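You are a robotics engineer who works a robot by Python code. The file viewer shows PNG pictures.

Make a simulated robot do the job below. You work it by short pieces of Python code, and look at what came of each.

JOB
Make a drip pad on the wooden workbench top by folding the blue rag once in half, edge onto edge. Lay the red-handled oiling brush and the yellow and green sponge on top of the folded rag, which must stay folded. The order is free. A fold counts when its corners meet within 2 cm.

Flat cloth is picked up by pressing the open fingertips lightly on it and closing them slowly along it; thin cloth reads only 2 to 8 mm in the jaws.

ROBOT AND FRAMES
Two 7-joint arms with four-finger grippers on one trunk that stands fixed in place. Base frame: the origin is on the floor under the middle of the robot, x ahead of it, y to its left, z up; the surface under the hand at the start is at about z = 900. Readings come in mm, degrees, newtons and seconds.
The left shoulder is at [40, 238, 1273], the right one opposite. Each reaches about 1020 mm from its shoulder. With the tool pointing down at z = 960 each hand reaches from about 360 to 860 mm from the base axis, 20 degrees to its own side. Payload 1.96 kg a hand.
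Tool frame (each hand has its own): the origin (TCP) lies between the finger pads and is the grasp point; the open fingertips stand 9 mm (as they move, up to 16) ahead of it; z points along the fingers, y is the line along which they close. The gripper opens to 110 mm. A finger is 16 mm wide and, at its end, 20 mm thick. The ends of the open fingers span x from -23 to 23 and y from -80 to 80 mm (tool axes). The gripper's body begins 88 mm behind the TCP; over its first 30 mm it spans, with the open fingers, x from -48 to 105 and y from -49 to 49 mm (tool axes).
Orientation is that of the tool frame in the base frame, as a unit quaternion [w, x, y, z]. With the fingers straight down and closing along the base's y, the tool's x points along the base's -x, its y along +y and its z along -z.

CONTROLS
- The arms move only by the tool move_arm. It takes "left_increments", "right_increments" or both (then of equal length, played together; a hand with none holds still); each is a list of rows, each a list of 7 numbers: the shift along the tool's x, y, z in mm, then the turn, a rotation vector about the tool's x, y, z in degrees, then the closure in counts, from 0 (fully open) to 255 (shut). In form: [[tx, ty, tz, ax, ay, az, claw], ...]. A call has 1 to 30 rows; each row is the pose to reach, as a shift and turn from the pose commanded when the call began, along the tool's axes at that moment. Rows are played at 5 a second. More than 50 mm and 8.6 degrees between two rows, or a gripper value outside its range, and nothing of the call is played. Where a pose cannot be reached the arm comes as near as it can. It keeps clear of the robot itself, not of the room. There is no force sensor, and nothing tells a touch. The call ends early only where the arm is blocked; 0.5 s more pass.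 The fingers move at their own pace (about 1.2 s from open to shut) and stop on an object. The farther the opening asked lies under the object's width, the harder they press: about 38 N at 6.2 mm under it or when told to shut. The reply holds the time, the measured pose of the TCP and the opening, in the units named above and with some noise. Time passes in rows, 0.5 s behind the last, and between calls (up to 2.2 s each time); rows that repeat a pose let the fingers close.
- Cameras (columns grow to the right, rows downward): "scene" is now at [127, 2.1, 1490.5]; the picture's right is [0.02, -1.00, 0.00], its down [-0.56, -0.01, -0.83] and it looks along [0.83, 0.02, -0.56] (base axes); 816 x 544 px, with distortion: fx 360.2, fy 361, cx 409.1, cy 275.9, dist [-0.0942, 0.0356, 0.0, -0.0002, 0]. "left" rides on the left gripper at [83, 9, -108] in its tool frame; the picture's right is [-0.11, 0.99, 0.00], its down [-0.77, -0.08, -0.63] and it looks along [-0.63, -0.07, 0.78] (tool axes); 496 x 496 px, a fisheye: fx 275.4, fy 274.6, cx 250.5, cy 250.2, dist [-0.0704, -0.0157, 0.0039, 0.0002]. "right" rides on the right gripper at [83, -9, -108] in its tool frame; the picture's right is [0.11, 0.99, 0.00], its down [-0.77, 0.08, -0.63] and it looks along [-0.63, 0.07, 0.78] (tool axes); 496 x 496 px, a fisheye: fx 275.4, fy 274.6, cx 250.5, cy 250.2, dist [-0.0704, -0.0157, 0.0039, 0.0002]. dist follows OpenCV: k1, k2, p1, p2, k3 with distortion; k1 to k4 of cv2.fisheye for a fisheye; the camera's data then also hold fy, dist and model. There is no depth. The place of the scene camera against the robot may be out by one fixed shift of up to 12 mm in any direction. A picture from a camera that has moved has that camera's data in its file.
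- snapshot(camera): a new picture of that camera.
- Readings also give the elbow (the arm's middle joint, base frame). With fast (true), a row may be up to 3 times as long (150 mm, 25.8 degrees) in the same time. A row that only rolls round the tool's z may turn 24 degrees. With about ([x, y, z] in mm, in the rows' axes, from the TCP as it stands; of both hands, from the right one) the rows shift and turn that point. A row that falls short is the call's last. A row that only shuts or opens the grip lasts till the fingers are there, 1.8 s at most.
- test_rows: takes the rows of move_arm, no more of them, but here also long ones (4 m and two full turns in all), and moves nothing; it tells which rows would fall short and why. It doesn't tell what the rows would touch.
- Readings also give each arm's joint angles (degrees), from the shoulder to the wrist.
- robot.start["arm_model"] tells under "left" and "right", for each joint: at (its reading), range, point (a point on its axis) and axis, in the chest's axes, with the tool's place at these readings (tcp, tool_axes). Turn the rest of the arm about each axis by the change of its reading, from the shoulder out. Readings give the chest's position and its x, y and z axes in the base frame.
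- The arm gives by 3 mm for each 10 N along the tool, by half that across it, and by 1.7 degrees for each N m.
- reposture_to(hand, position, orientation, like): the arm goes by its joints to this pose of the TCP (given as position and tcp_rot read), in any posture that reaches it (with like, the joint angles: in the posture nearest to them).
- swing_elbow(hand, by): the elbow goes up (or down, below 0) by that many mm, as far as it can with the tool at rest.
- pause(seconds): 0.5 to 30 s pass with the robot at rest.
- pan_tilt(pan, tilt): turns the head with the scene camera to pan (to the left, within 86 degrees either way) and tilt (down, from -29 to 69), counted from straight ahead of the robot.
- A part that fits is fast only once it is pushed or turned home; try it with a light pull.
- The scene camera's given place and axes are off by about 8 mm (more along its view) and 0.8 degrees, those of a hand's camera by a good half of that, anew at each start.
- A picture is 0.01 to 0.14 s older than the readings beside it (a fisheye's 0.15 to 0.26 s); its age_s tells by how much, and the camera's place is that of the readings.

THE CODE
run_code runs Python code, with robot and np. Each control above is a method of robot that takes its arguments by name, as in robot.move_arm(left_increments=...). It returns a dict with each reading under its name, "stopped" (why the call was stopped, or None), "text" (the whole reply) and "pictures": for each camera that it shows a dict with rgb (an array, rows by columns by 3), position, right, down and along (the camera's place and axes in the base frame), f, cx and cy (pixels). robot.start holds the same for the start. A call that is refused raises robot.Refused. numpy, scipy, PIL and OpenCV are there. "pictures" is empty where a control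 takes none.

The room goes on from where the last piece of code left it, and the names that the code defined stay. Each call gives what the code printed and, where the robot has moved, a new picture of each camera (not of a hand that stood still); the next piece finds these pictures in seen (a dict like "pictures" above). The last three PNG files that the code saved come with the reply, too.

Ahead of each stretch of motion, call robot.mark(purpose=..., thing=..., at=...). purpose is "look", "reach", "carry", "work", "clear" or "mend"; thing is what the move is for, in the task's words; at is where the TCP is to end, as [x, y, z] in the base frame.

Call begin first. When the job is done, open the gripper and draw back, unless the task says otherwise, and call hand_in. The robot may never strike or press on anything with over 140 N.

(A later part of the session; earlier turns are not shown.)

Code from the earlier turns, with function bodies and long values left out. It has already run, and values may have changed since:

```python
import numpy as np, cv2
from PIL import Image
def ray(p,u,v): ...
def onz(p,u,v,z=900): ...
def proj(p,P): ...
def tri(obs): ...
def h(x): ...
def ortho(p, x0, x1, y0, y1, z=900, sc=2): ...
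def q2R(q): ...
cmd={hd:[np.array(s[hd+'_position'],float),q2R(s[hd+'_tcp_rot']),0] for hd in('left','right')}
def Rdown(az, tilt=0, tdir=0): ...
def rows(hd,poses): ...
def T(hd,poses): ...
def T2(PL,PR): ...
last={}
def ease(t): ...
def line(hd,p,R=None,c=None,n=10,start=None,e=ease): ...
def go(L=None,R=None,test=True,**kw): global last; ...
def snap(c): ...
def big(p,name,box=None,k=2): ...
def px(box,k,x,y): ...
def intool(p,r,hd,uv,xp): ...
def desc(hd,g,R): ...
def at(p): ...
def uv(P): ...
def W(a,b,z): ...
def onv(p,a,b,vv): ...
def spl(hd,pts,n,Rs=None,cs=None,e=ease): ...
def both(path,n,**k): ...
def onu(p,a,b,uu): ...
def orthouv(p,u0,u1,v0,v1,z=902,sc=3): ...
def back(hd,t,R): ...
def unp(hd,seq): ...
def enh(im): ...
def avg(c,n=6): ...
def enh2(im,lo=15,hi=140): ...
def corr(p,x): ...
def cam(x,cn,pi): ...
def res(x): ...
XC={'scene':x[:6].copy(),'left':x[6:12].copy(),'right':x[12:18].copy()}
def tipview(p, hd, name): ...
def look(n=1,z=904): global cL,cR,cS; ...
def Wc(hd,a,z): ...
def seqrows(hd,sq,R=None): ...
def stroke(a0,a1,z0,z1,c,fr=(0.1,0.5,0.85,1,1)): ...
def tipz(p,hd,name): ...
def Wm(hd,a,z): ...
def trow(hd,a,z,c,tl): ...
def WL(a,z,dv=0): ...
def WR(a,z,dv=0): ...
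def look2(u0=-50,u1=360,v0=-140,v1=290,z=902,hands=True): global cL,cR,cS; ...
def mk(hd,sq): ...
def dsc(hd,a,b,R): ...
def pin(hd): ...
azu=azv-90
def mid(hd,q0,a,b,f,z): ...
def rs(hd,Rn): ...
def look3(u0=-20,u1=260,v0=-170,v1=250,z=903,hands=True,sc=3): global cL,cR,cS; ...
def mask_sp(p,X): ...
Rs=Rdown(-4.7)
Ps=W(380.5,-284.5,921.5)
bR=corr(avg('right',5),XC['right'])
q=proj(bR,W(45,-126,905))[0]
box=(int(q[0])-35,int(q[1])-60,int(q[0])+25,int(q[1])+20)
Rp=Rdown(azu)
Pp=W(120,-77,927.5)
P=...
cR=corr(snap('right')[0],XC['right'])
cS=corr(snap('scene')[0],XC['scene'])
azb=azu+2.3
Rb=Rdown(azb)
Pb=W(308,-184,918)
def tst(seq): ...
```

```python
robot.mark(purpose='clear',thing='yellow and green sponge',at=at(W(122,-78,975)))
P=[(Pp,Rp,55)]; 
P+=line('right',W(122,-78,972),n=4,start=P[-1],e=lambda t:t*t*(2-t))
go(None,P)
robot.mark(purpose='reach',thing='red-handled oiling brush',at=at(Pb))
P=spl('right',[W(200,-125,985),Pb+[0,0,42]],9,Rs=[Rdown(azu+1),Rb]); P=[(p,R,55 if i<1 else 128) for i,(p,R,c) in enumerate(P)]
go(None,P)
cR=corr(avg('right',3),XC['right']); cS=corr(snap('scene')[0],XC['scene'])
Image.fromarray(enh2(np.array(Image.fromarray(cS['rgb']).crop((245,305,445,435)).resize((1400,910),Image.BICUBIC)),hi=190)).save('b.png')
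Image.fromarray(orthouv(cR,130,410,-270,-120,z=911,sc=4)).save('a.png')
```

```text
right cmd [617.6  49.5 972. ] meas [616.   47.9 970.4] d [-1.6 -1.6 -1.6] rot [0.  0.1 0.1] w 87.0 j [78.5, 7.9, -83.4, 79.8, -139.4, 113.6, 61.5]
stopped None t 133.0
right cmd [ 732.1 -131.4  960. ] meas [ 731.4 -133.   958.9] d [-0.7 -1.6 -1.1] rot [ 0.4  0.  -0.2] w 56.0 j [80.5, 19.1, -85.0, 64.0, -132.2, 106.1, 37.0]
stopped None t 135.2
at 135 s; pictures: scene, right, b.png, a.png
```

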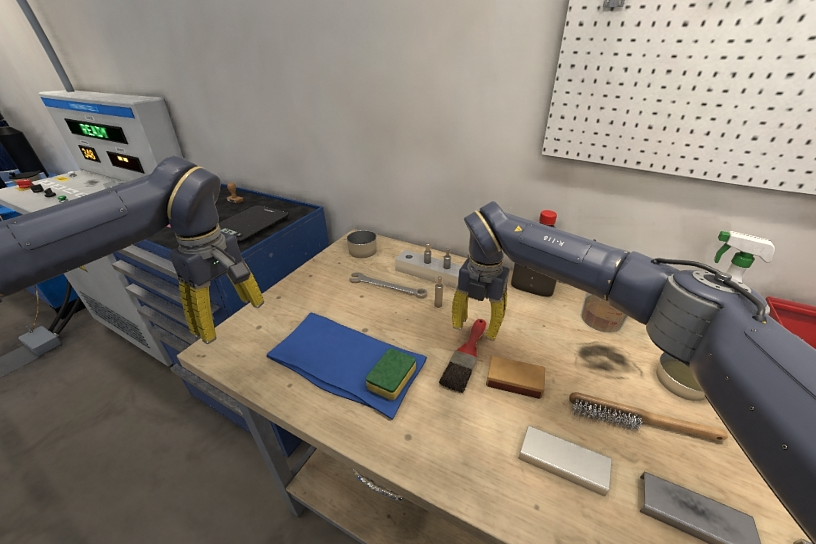

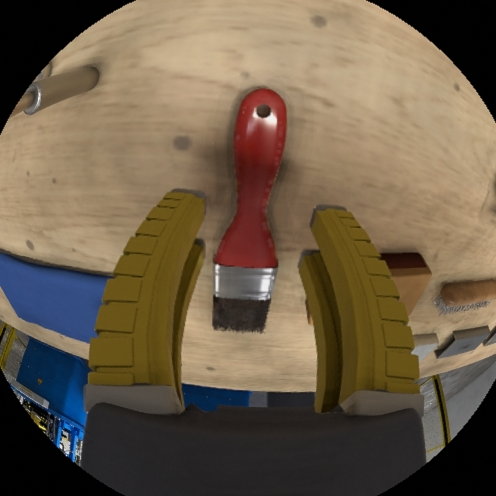

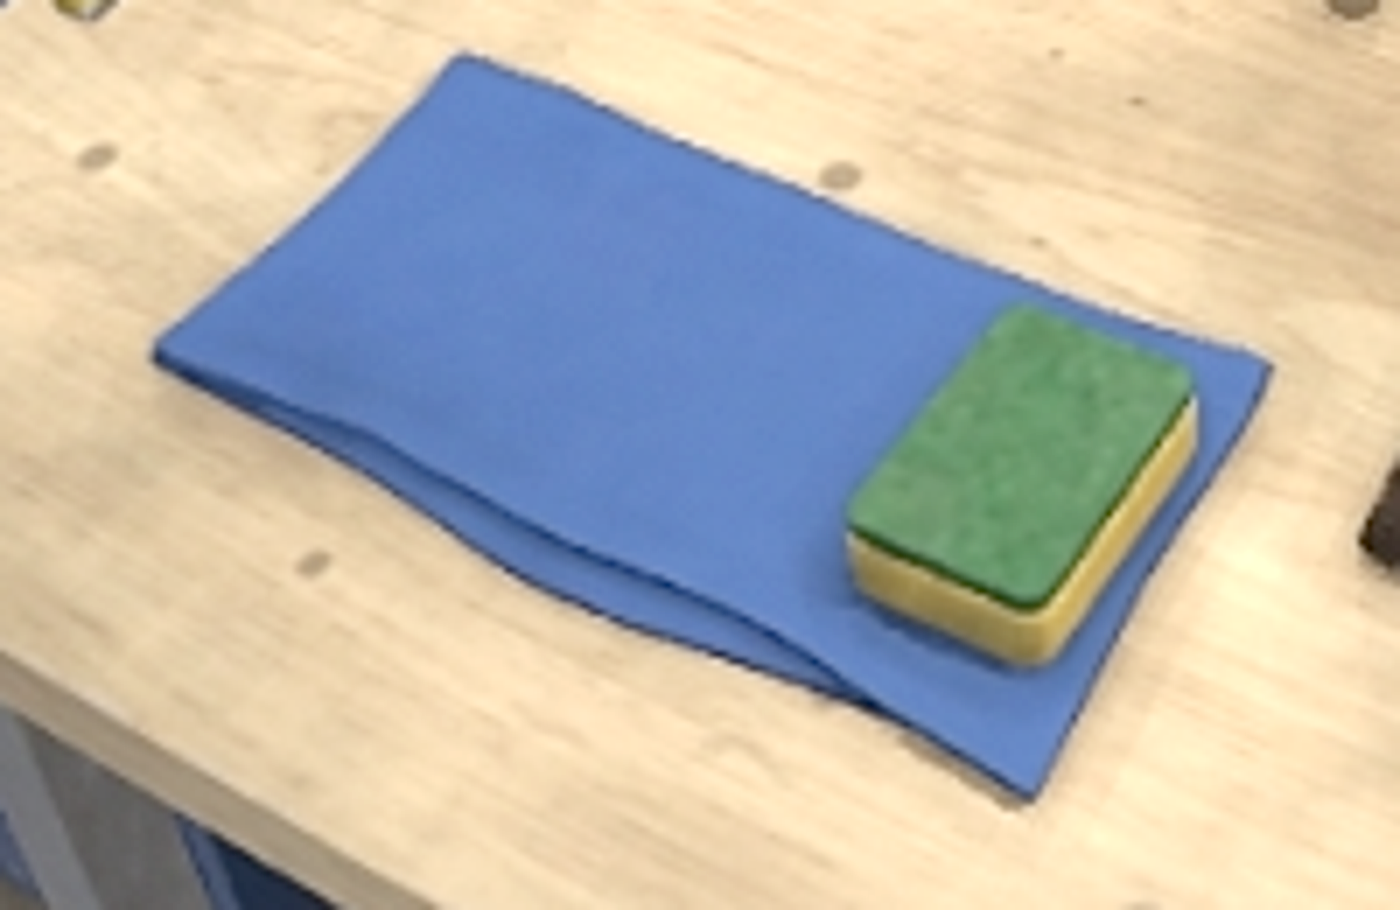

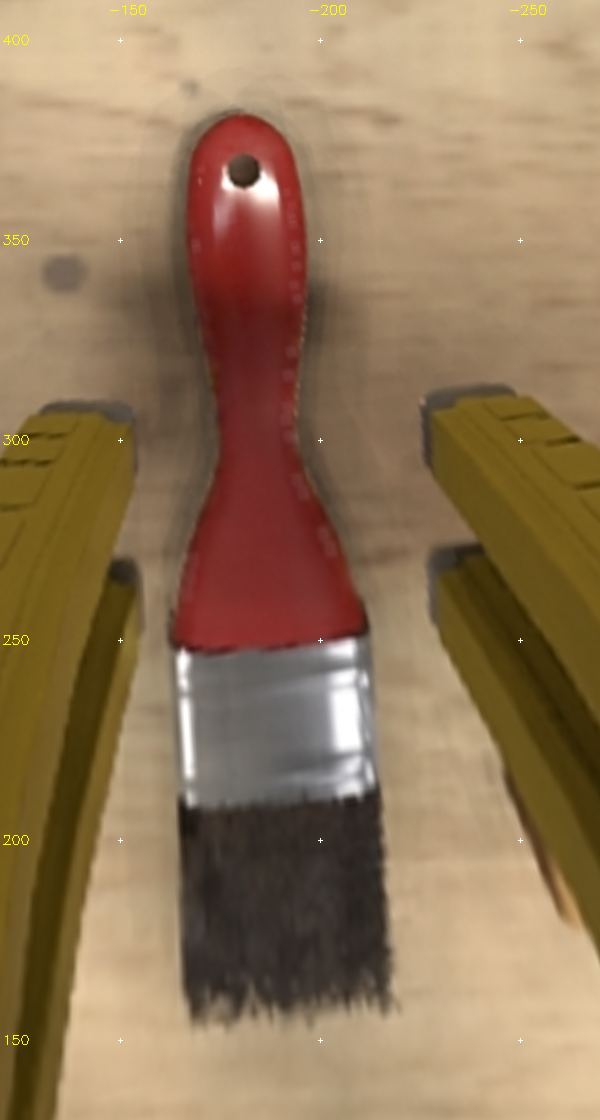

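```python
azb=azu+3.2; Rb=Rdown(azb); Pb=W(308,-183.2,919)
P=line('right',Pb,Rb,n=5); P+=[(Pb,Rb,220)]
go(None,P)
cR=corr(avg('right',2),XC['right']); big(cR,'a.png',k=2)
print(uv(last['right_position']))
```

```text
right cmd [ 732.5 -130.7  919. ] meas [ 730.5 -131.6  919.3] d [-2.  -0.9  0.3] rot [ 0.2 -0.  -0.3] w 22.5 j [76.8, 17.9, -83.8, 61.5, -134.3, 103.6, 35.9]
stopped None t 138.0
[ 306.6 -184.9  919.3]
at 138 s; pictures: scene, right, a.png
```

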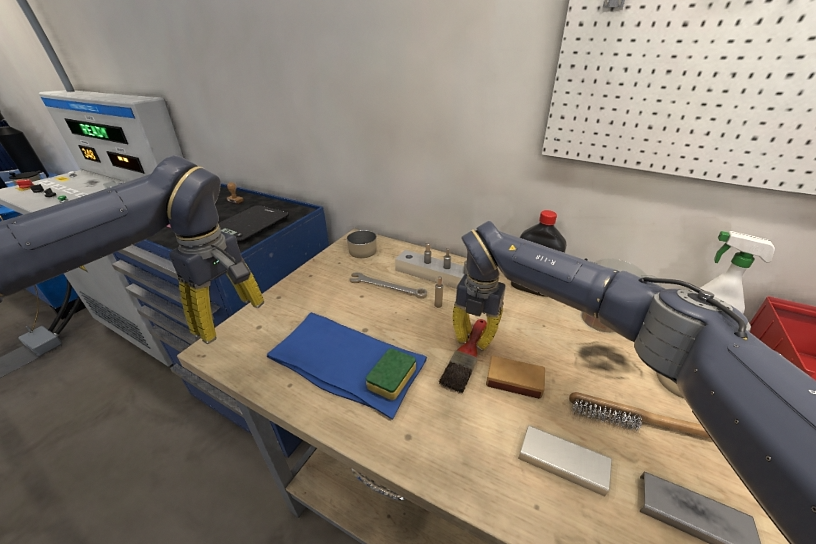

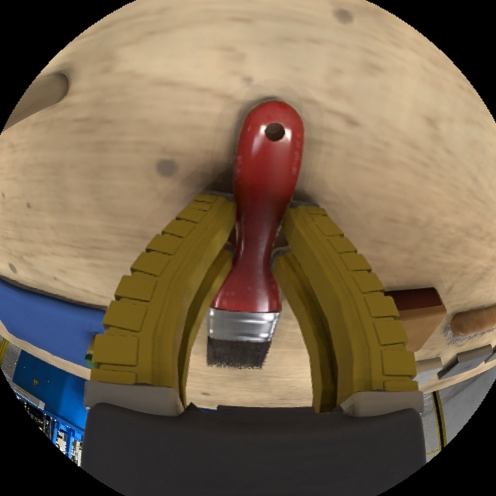

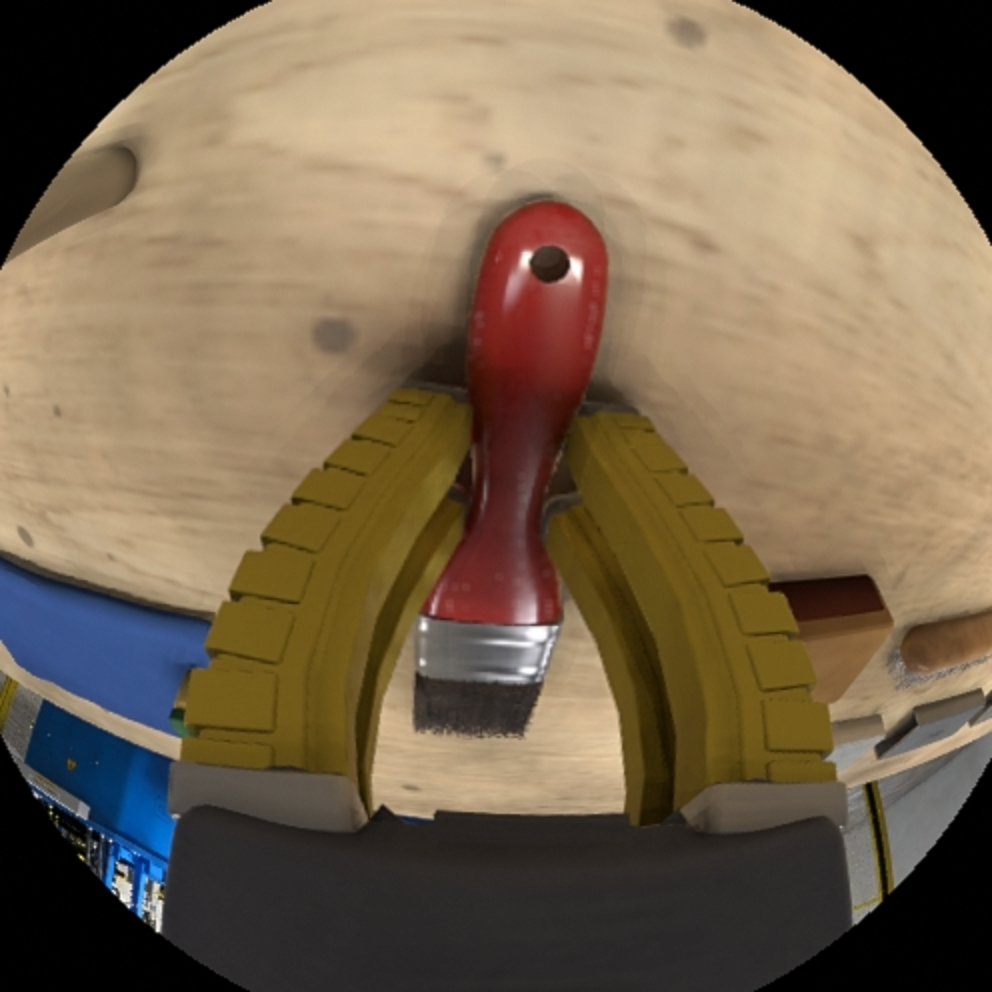

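```python
azp=azu-90; Rq=Rdown(azp); Pq=W(119,41,926.5)
robot.mark(purpose='carry',thing='red-handled oiling brush',at=at(Pq))
pts=[W(307,-182,950),W(285,-155,990),W(215,-70,1002),W(145,12,988),W(119,41,950)]
P=spl('right',pts,24,Rs=[Rb,Rdown(azb-10),Rdown(azb-45),Rdown(azb-80),Rq])
r=np.array(rows('right',P)); print(np.abs(np.diff(r[:,5],prepend=0)).max(),np.linalg.norm(np.diff(r[:,:3],axis=0),axis=1).max())
cB=cR
go(None,P)
cR=corr(avg('right',2),XC['right']); cS=corr(snap('scene')[0],XC['scene']); cL=corr(snap('left')[0],XC['left'])
Image.fromarray(np.hstack([cB['rgb'],cR['rgb']])).resize((1488,744),Image.BICUBIC).save('a.png')
Image.fromarray(enh2(np.array(Image.fromarray(cS['rgb']).crop((245,305,445,435)).resize((1400,910),Image.BICUBIC)),hi=190)).save('b.png')
big(cL,'c.png',k=2)
```

```text
6.172309282781228 20.52639832357137
right cmd [670.8 156.  950. ] meas [669.5 156.5 949.5] d [-1.3  0.5 -0.5] rot [ 0.   0.2 -0. ] w 22.1 j [78.3, -11.7, -82.5, 46.4, -139.7, 108.3, 140.7]
stopped None t 143.2
at 143 s; pictures: scene, right, a.png, b.png, c.png
```

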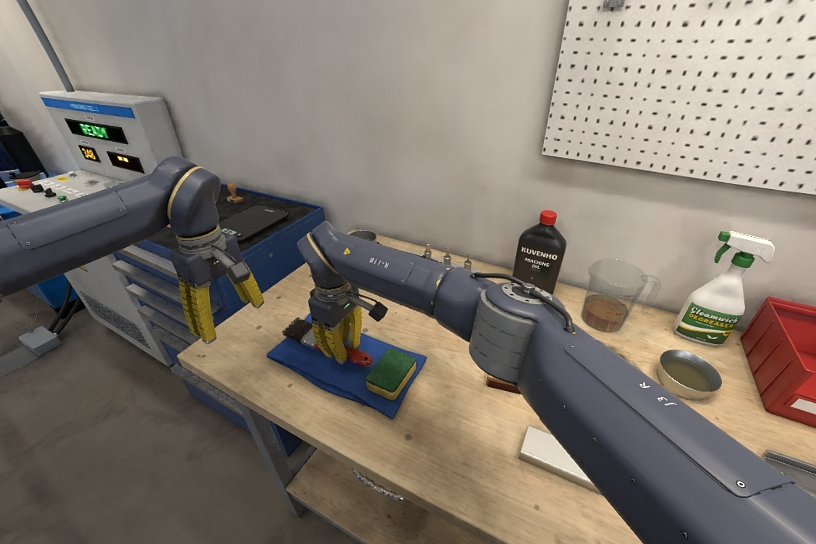

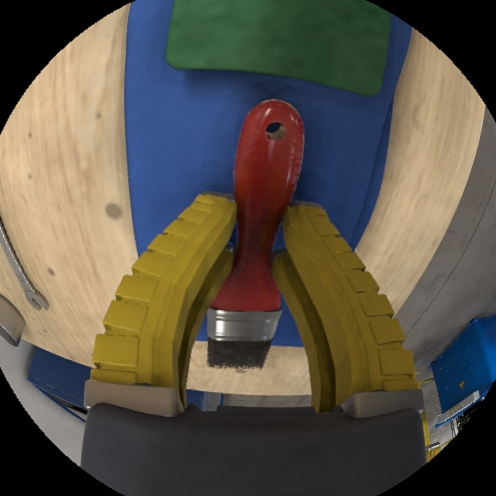

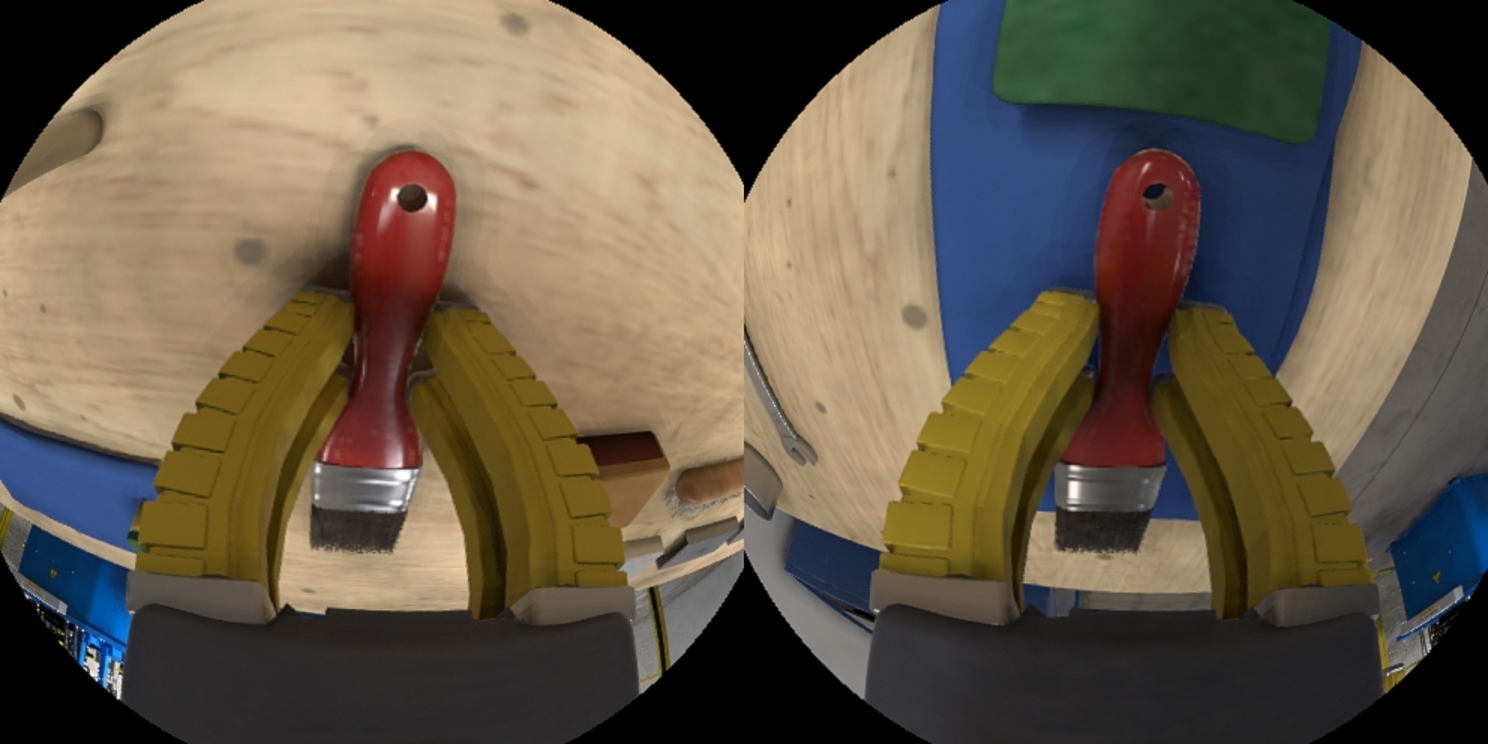

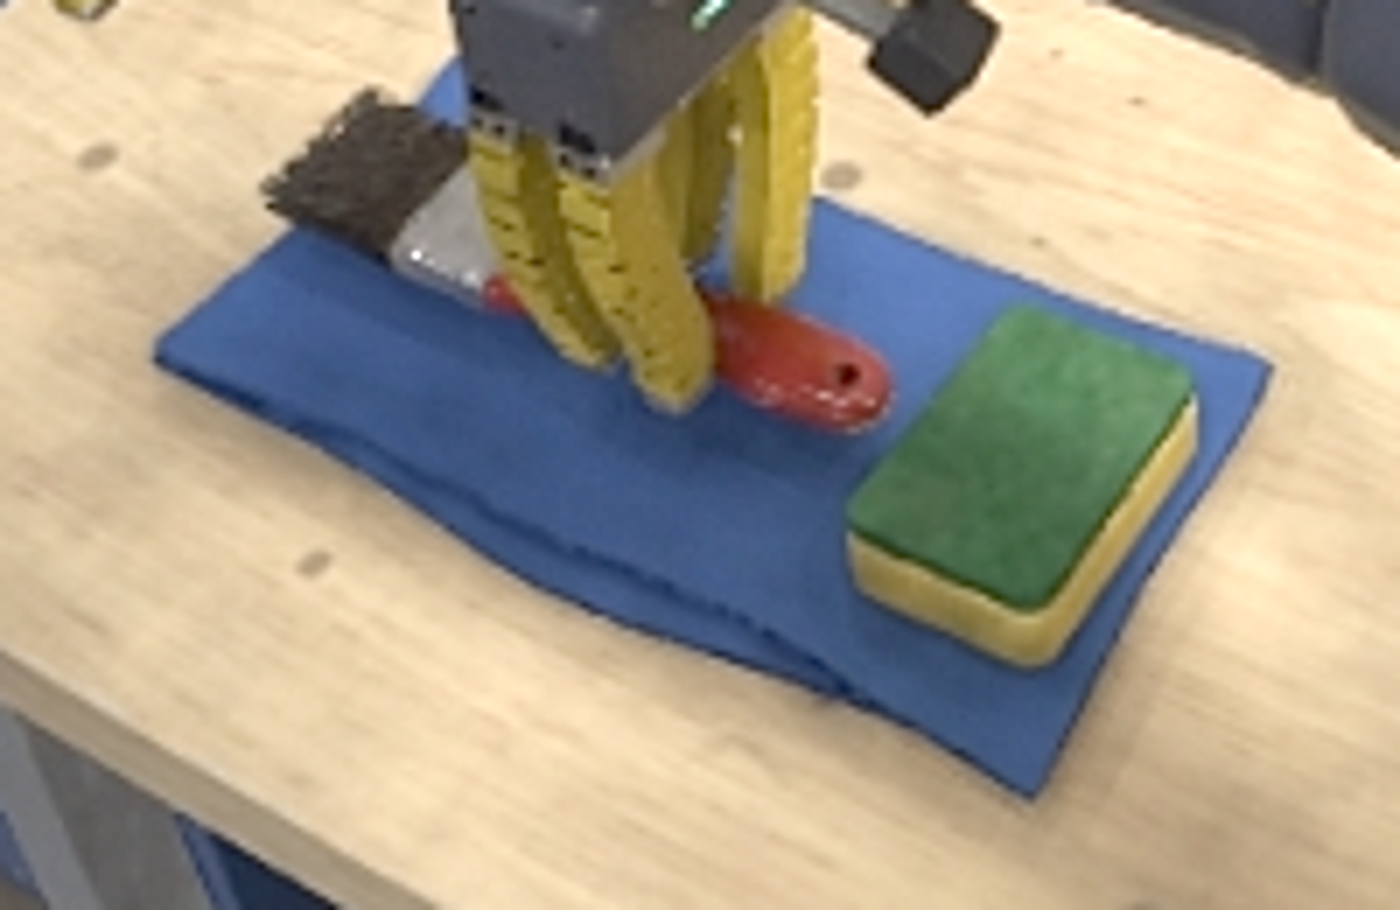

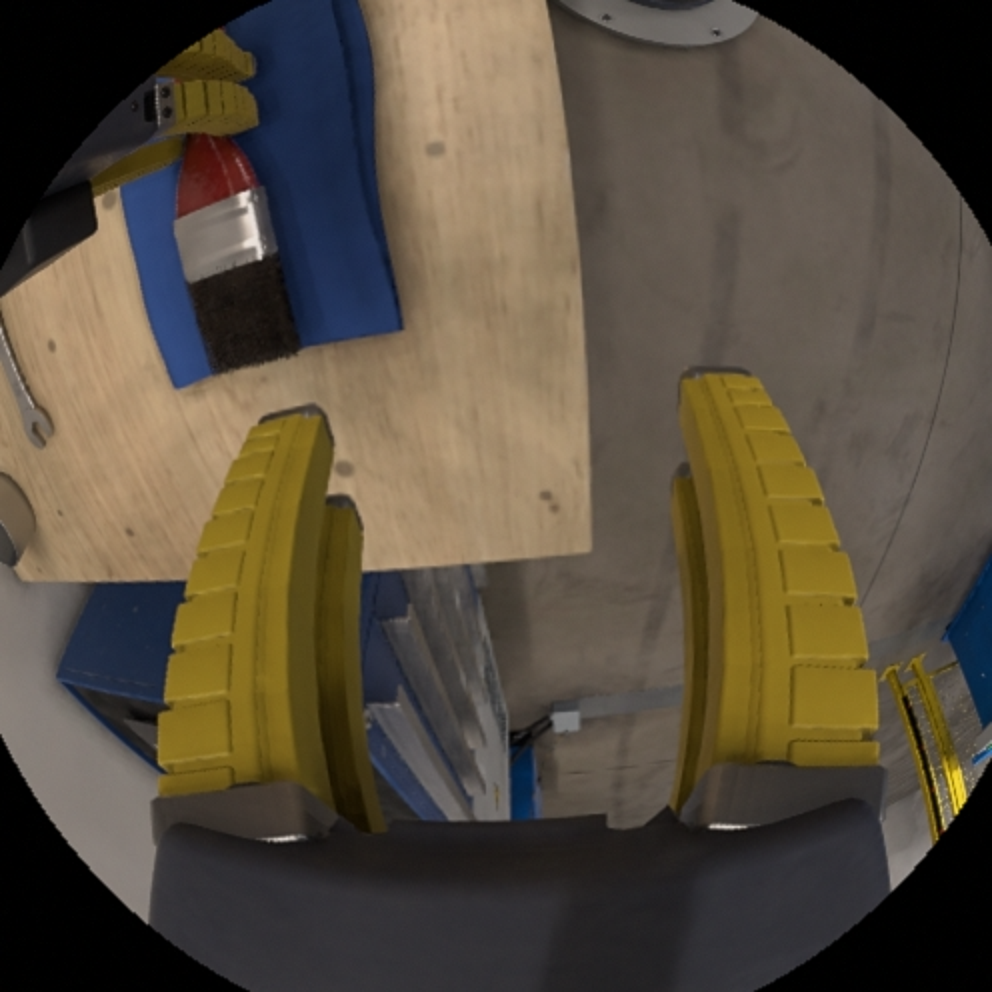

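```python
Pq=W(119,38.5,928)
go(None,line('right',Pq,n=4))
robot.mark(purpose='clear',thing='red-handled oiling brush',at=at([560,-60,1080]))
P=[(Pq,Rq,140)]
go(None,P)
cR=corr(snap('right')[0],XC['right']); big(cR,'a.png',k=2)
```

```text
right cmd [669.7 153.8 928. ] meas [668.3 153.1 928.3] d [-1.4 -0.7  0.3] rot [ 0.   0.2 -0. ] w 22.1 j [76.6, -11.5, -82.8, 46.2, -140.1, 106.6, 141.2]
stopped None t 144.2
right cmd [669.7 153.8 928. ] meas [668.4 153.2 928.3] d [-1.3 -0.6  0.3] rot [ 0.   0.2 -0. ] w 49.9 j [76.5, -11.5, -82.7, 46.1, -140.1, 106.6, 141.2]
stopped None t 145.0
at 145 s; pictures: scene, right, a.png
```

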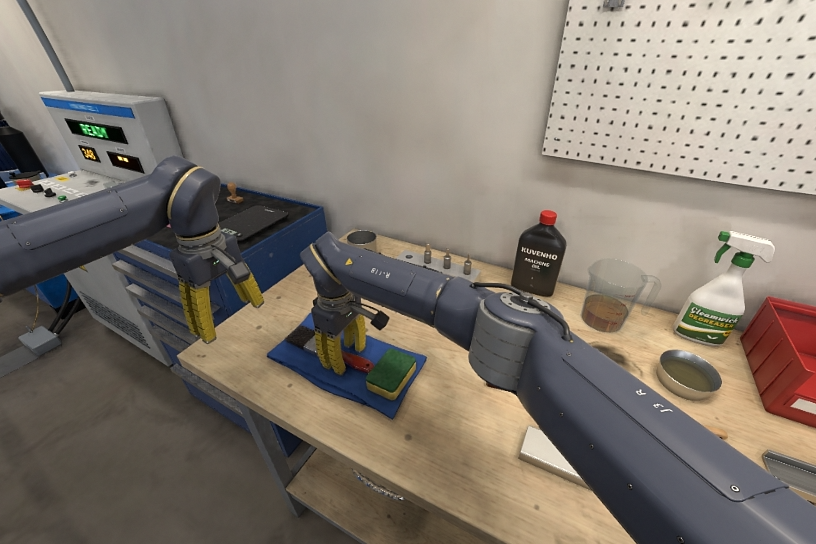

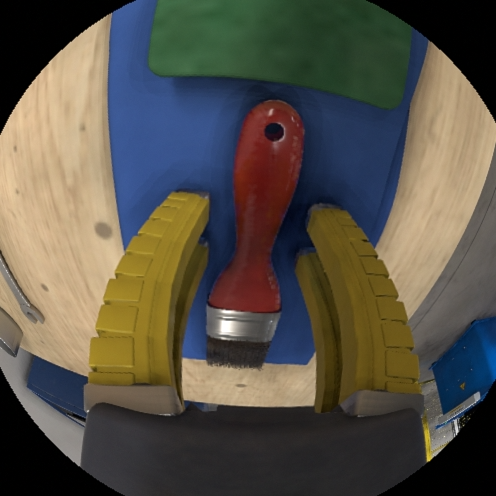

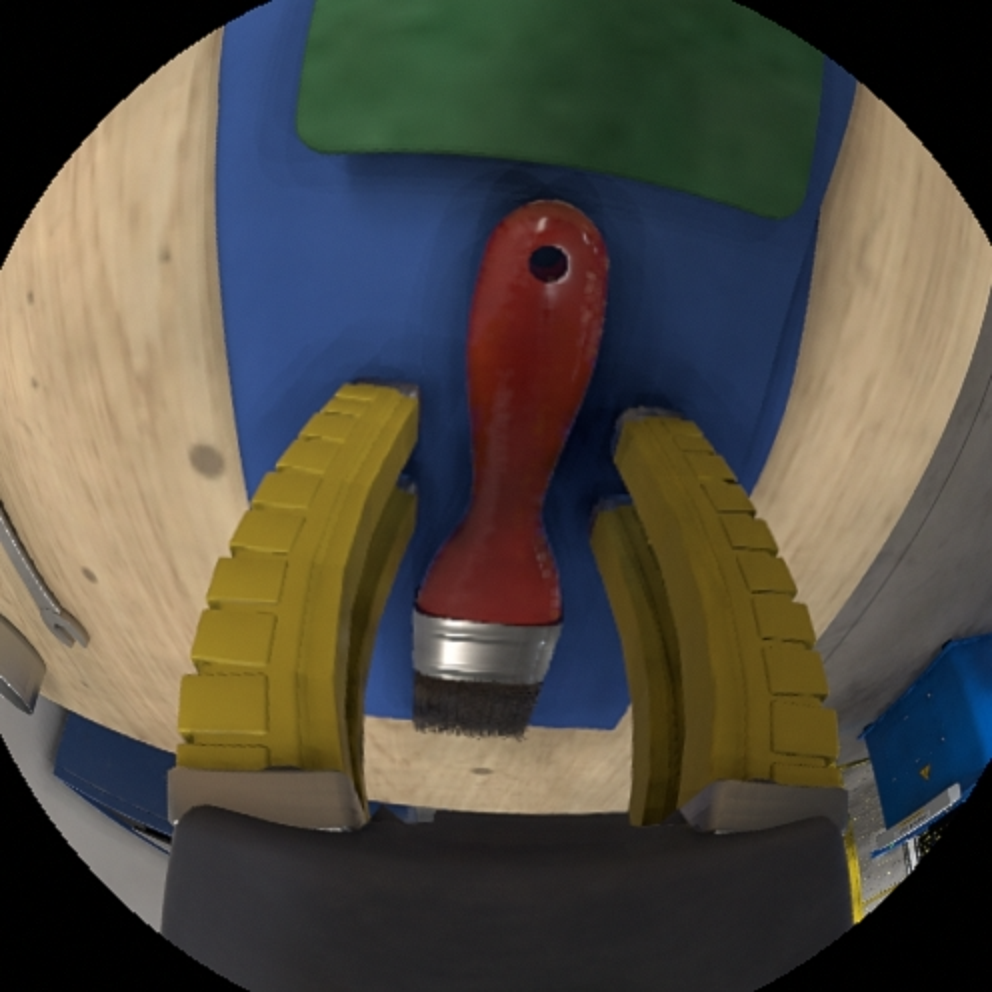

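```python
Pe=W(-5,-225,1030)
robot.mark(purpose='clear',thing='red-handled oiling brush',at=at(Pe))
P=spl('right',[W(119,38,965),W(100,-5,1015),Pe],15,Rs=[Rq,Rq,Rq]); P=[(p,R,140 if i<4 else 0) for i,(p,R,c) in enumerate(P)]
go(None,P)
cR=corr(avg('right',5),XC['right']); cS=corr(avg('scene',4),XC['scene']); cL=corr(avg('left',4),XC['left'])
Image.fromarray(enh2(np.array(Image.fromarray(cS['rgb']).crop((245,305,445,435)).resize((1400,910),Image.BICUBIC)),hi=190)).save('b.png')
Image.fromarray(enh2(np.hstack([orthouv(cL,0,240,30,240,z=905,sc=4),orthouv(cR,0,240,-170,30,z=905,sc=4)]),hi=190)).save('a.png')
q=proj(cR,W(45,-126,905))[0]; box=(int(q[0])-45,int(q[1])-35,int(q[0])+25,int(q[1])+35); print(box)
Image.fromarray(enh2(np.array(Image.fromarray(cR['rgb']).crop(box).resize((1050,1050),Image.BICUBIC)),hi=170)).save('c.png')
```

```text
right cmd [ 436.5  -20.7 1030. ] meas [ 435.3  -23.3 1028.6] d [-1.2 -2.6 -1.4] rot [ 0.3 -0.2  0.1] w 109.8 j [78.3, 20.3, -79.4, 121.6, -140.8, 126.0, 173.1]
stopped None t 148.5
(152, 207, 222, 277)
at 148 s; pictures: scene, right, b.png, a.png, c.png
```

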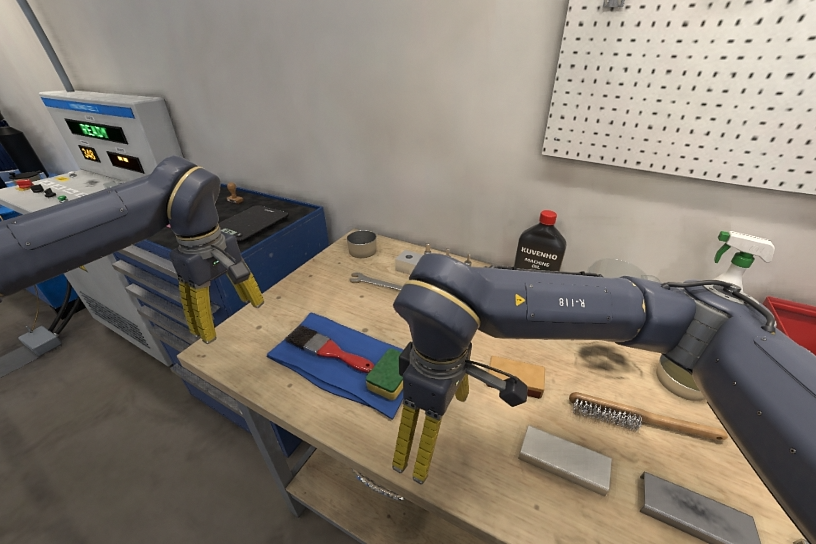

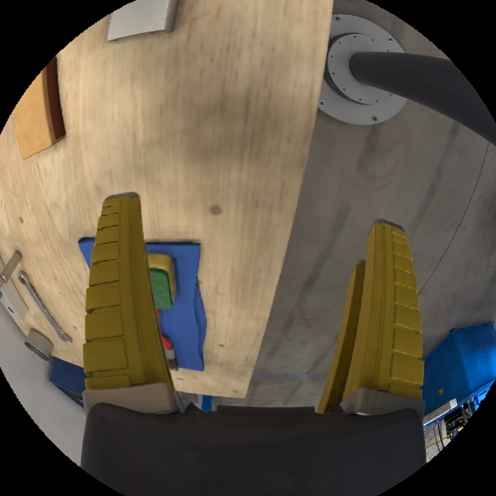

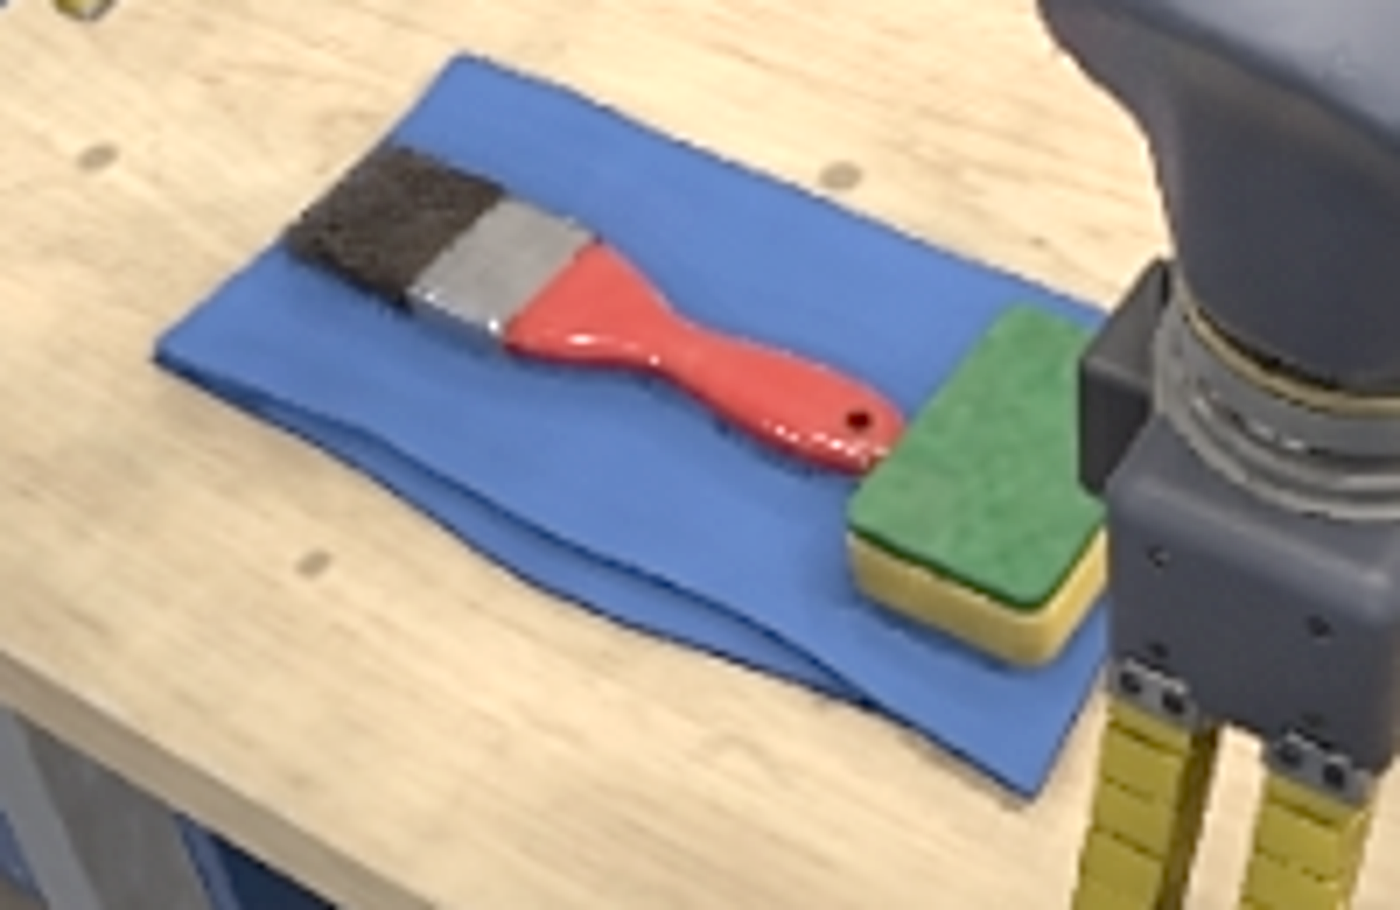

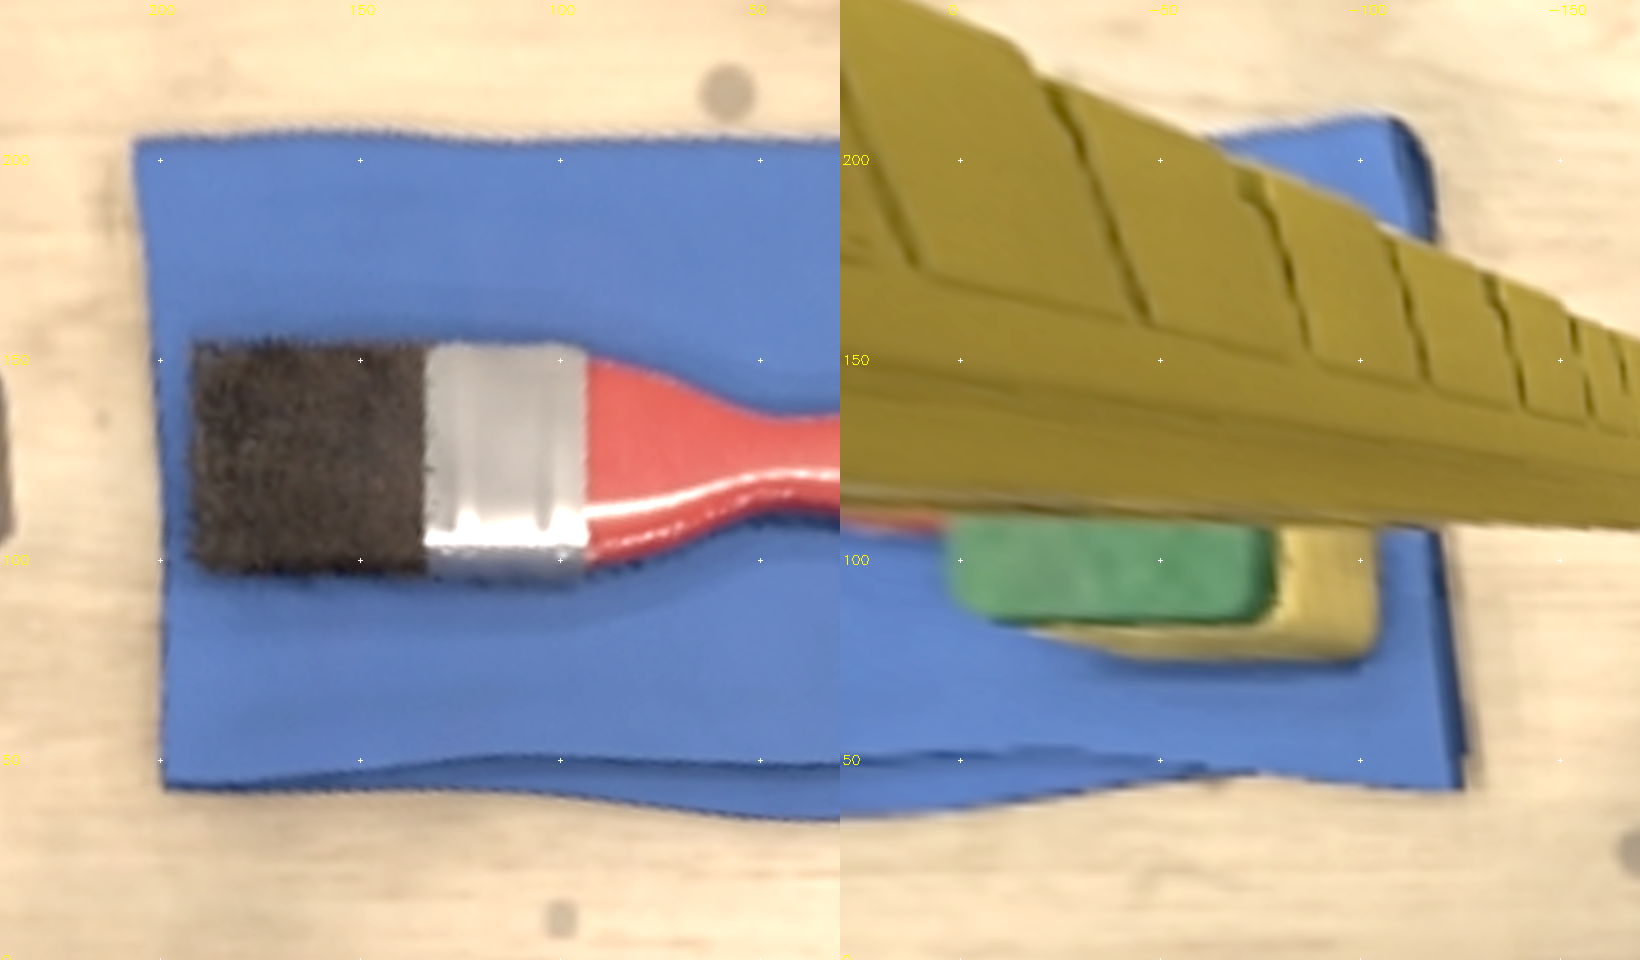

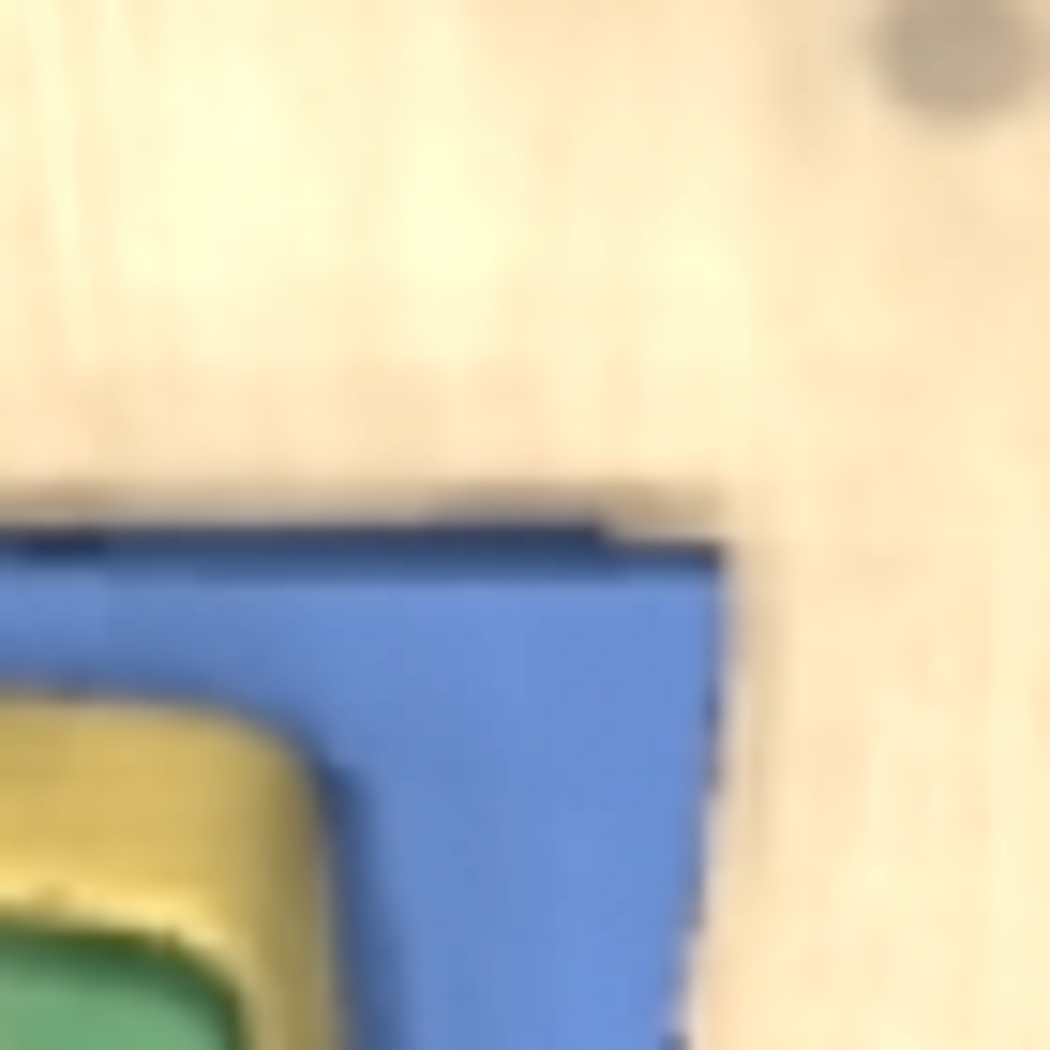

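```python
s0=robot.start['pictures']['scene']['rgb']
box=(170,190,816,544)
a=Image.fromarray(s0).crop(box); b=Image.fromarray(cS['rgb']).crop(box)
Image.fromarray(np.vstack([np.array(a),np.array(b)])).resize((1292,1416),Image.BICUBIC).save('a.png')
```

```text
at 148 s; pictures: a.png
```

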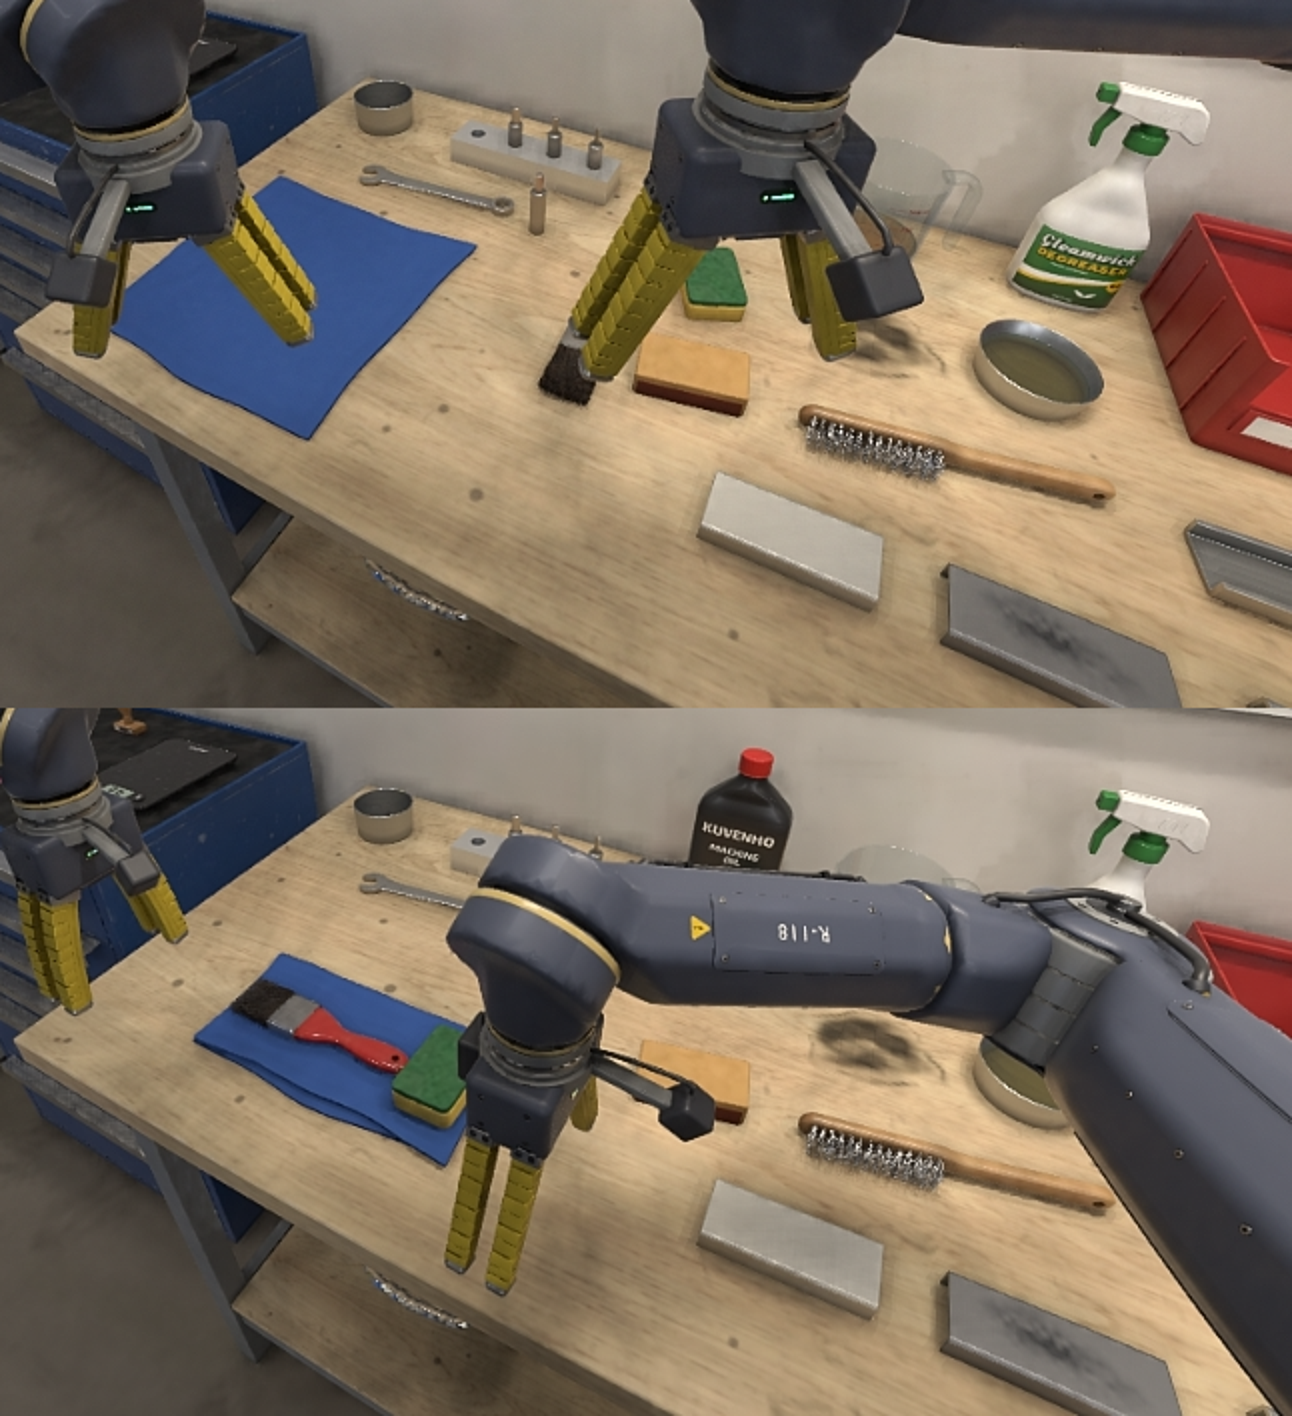

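Request:
hand_in()

```text
Handed in.
```

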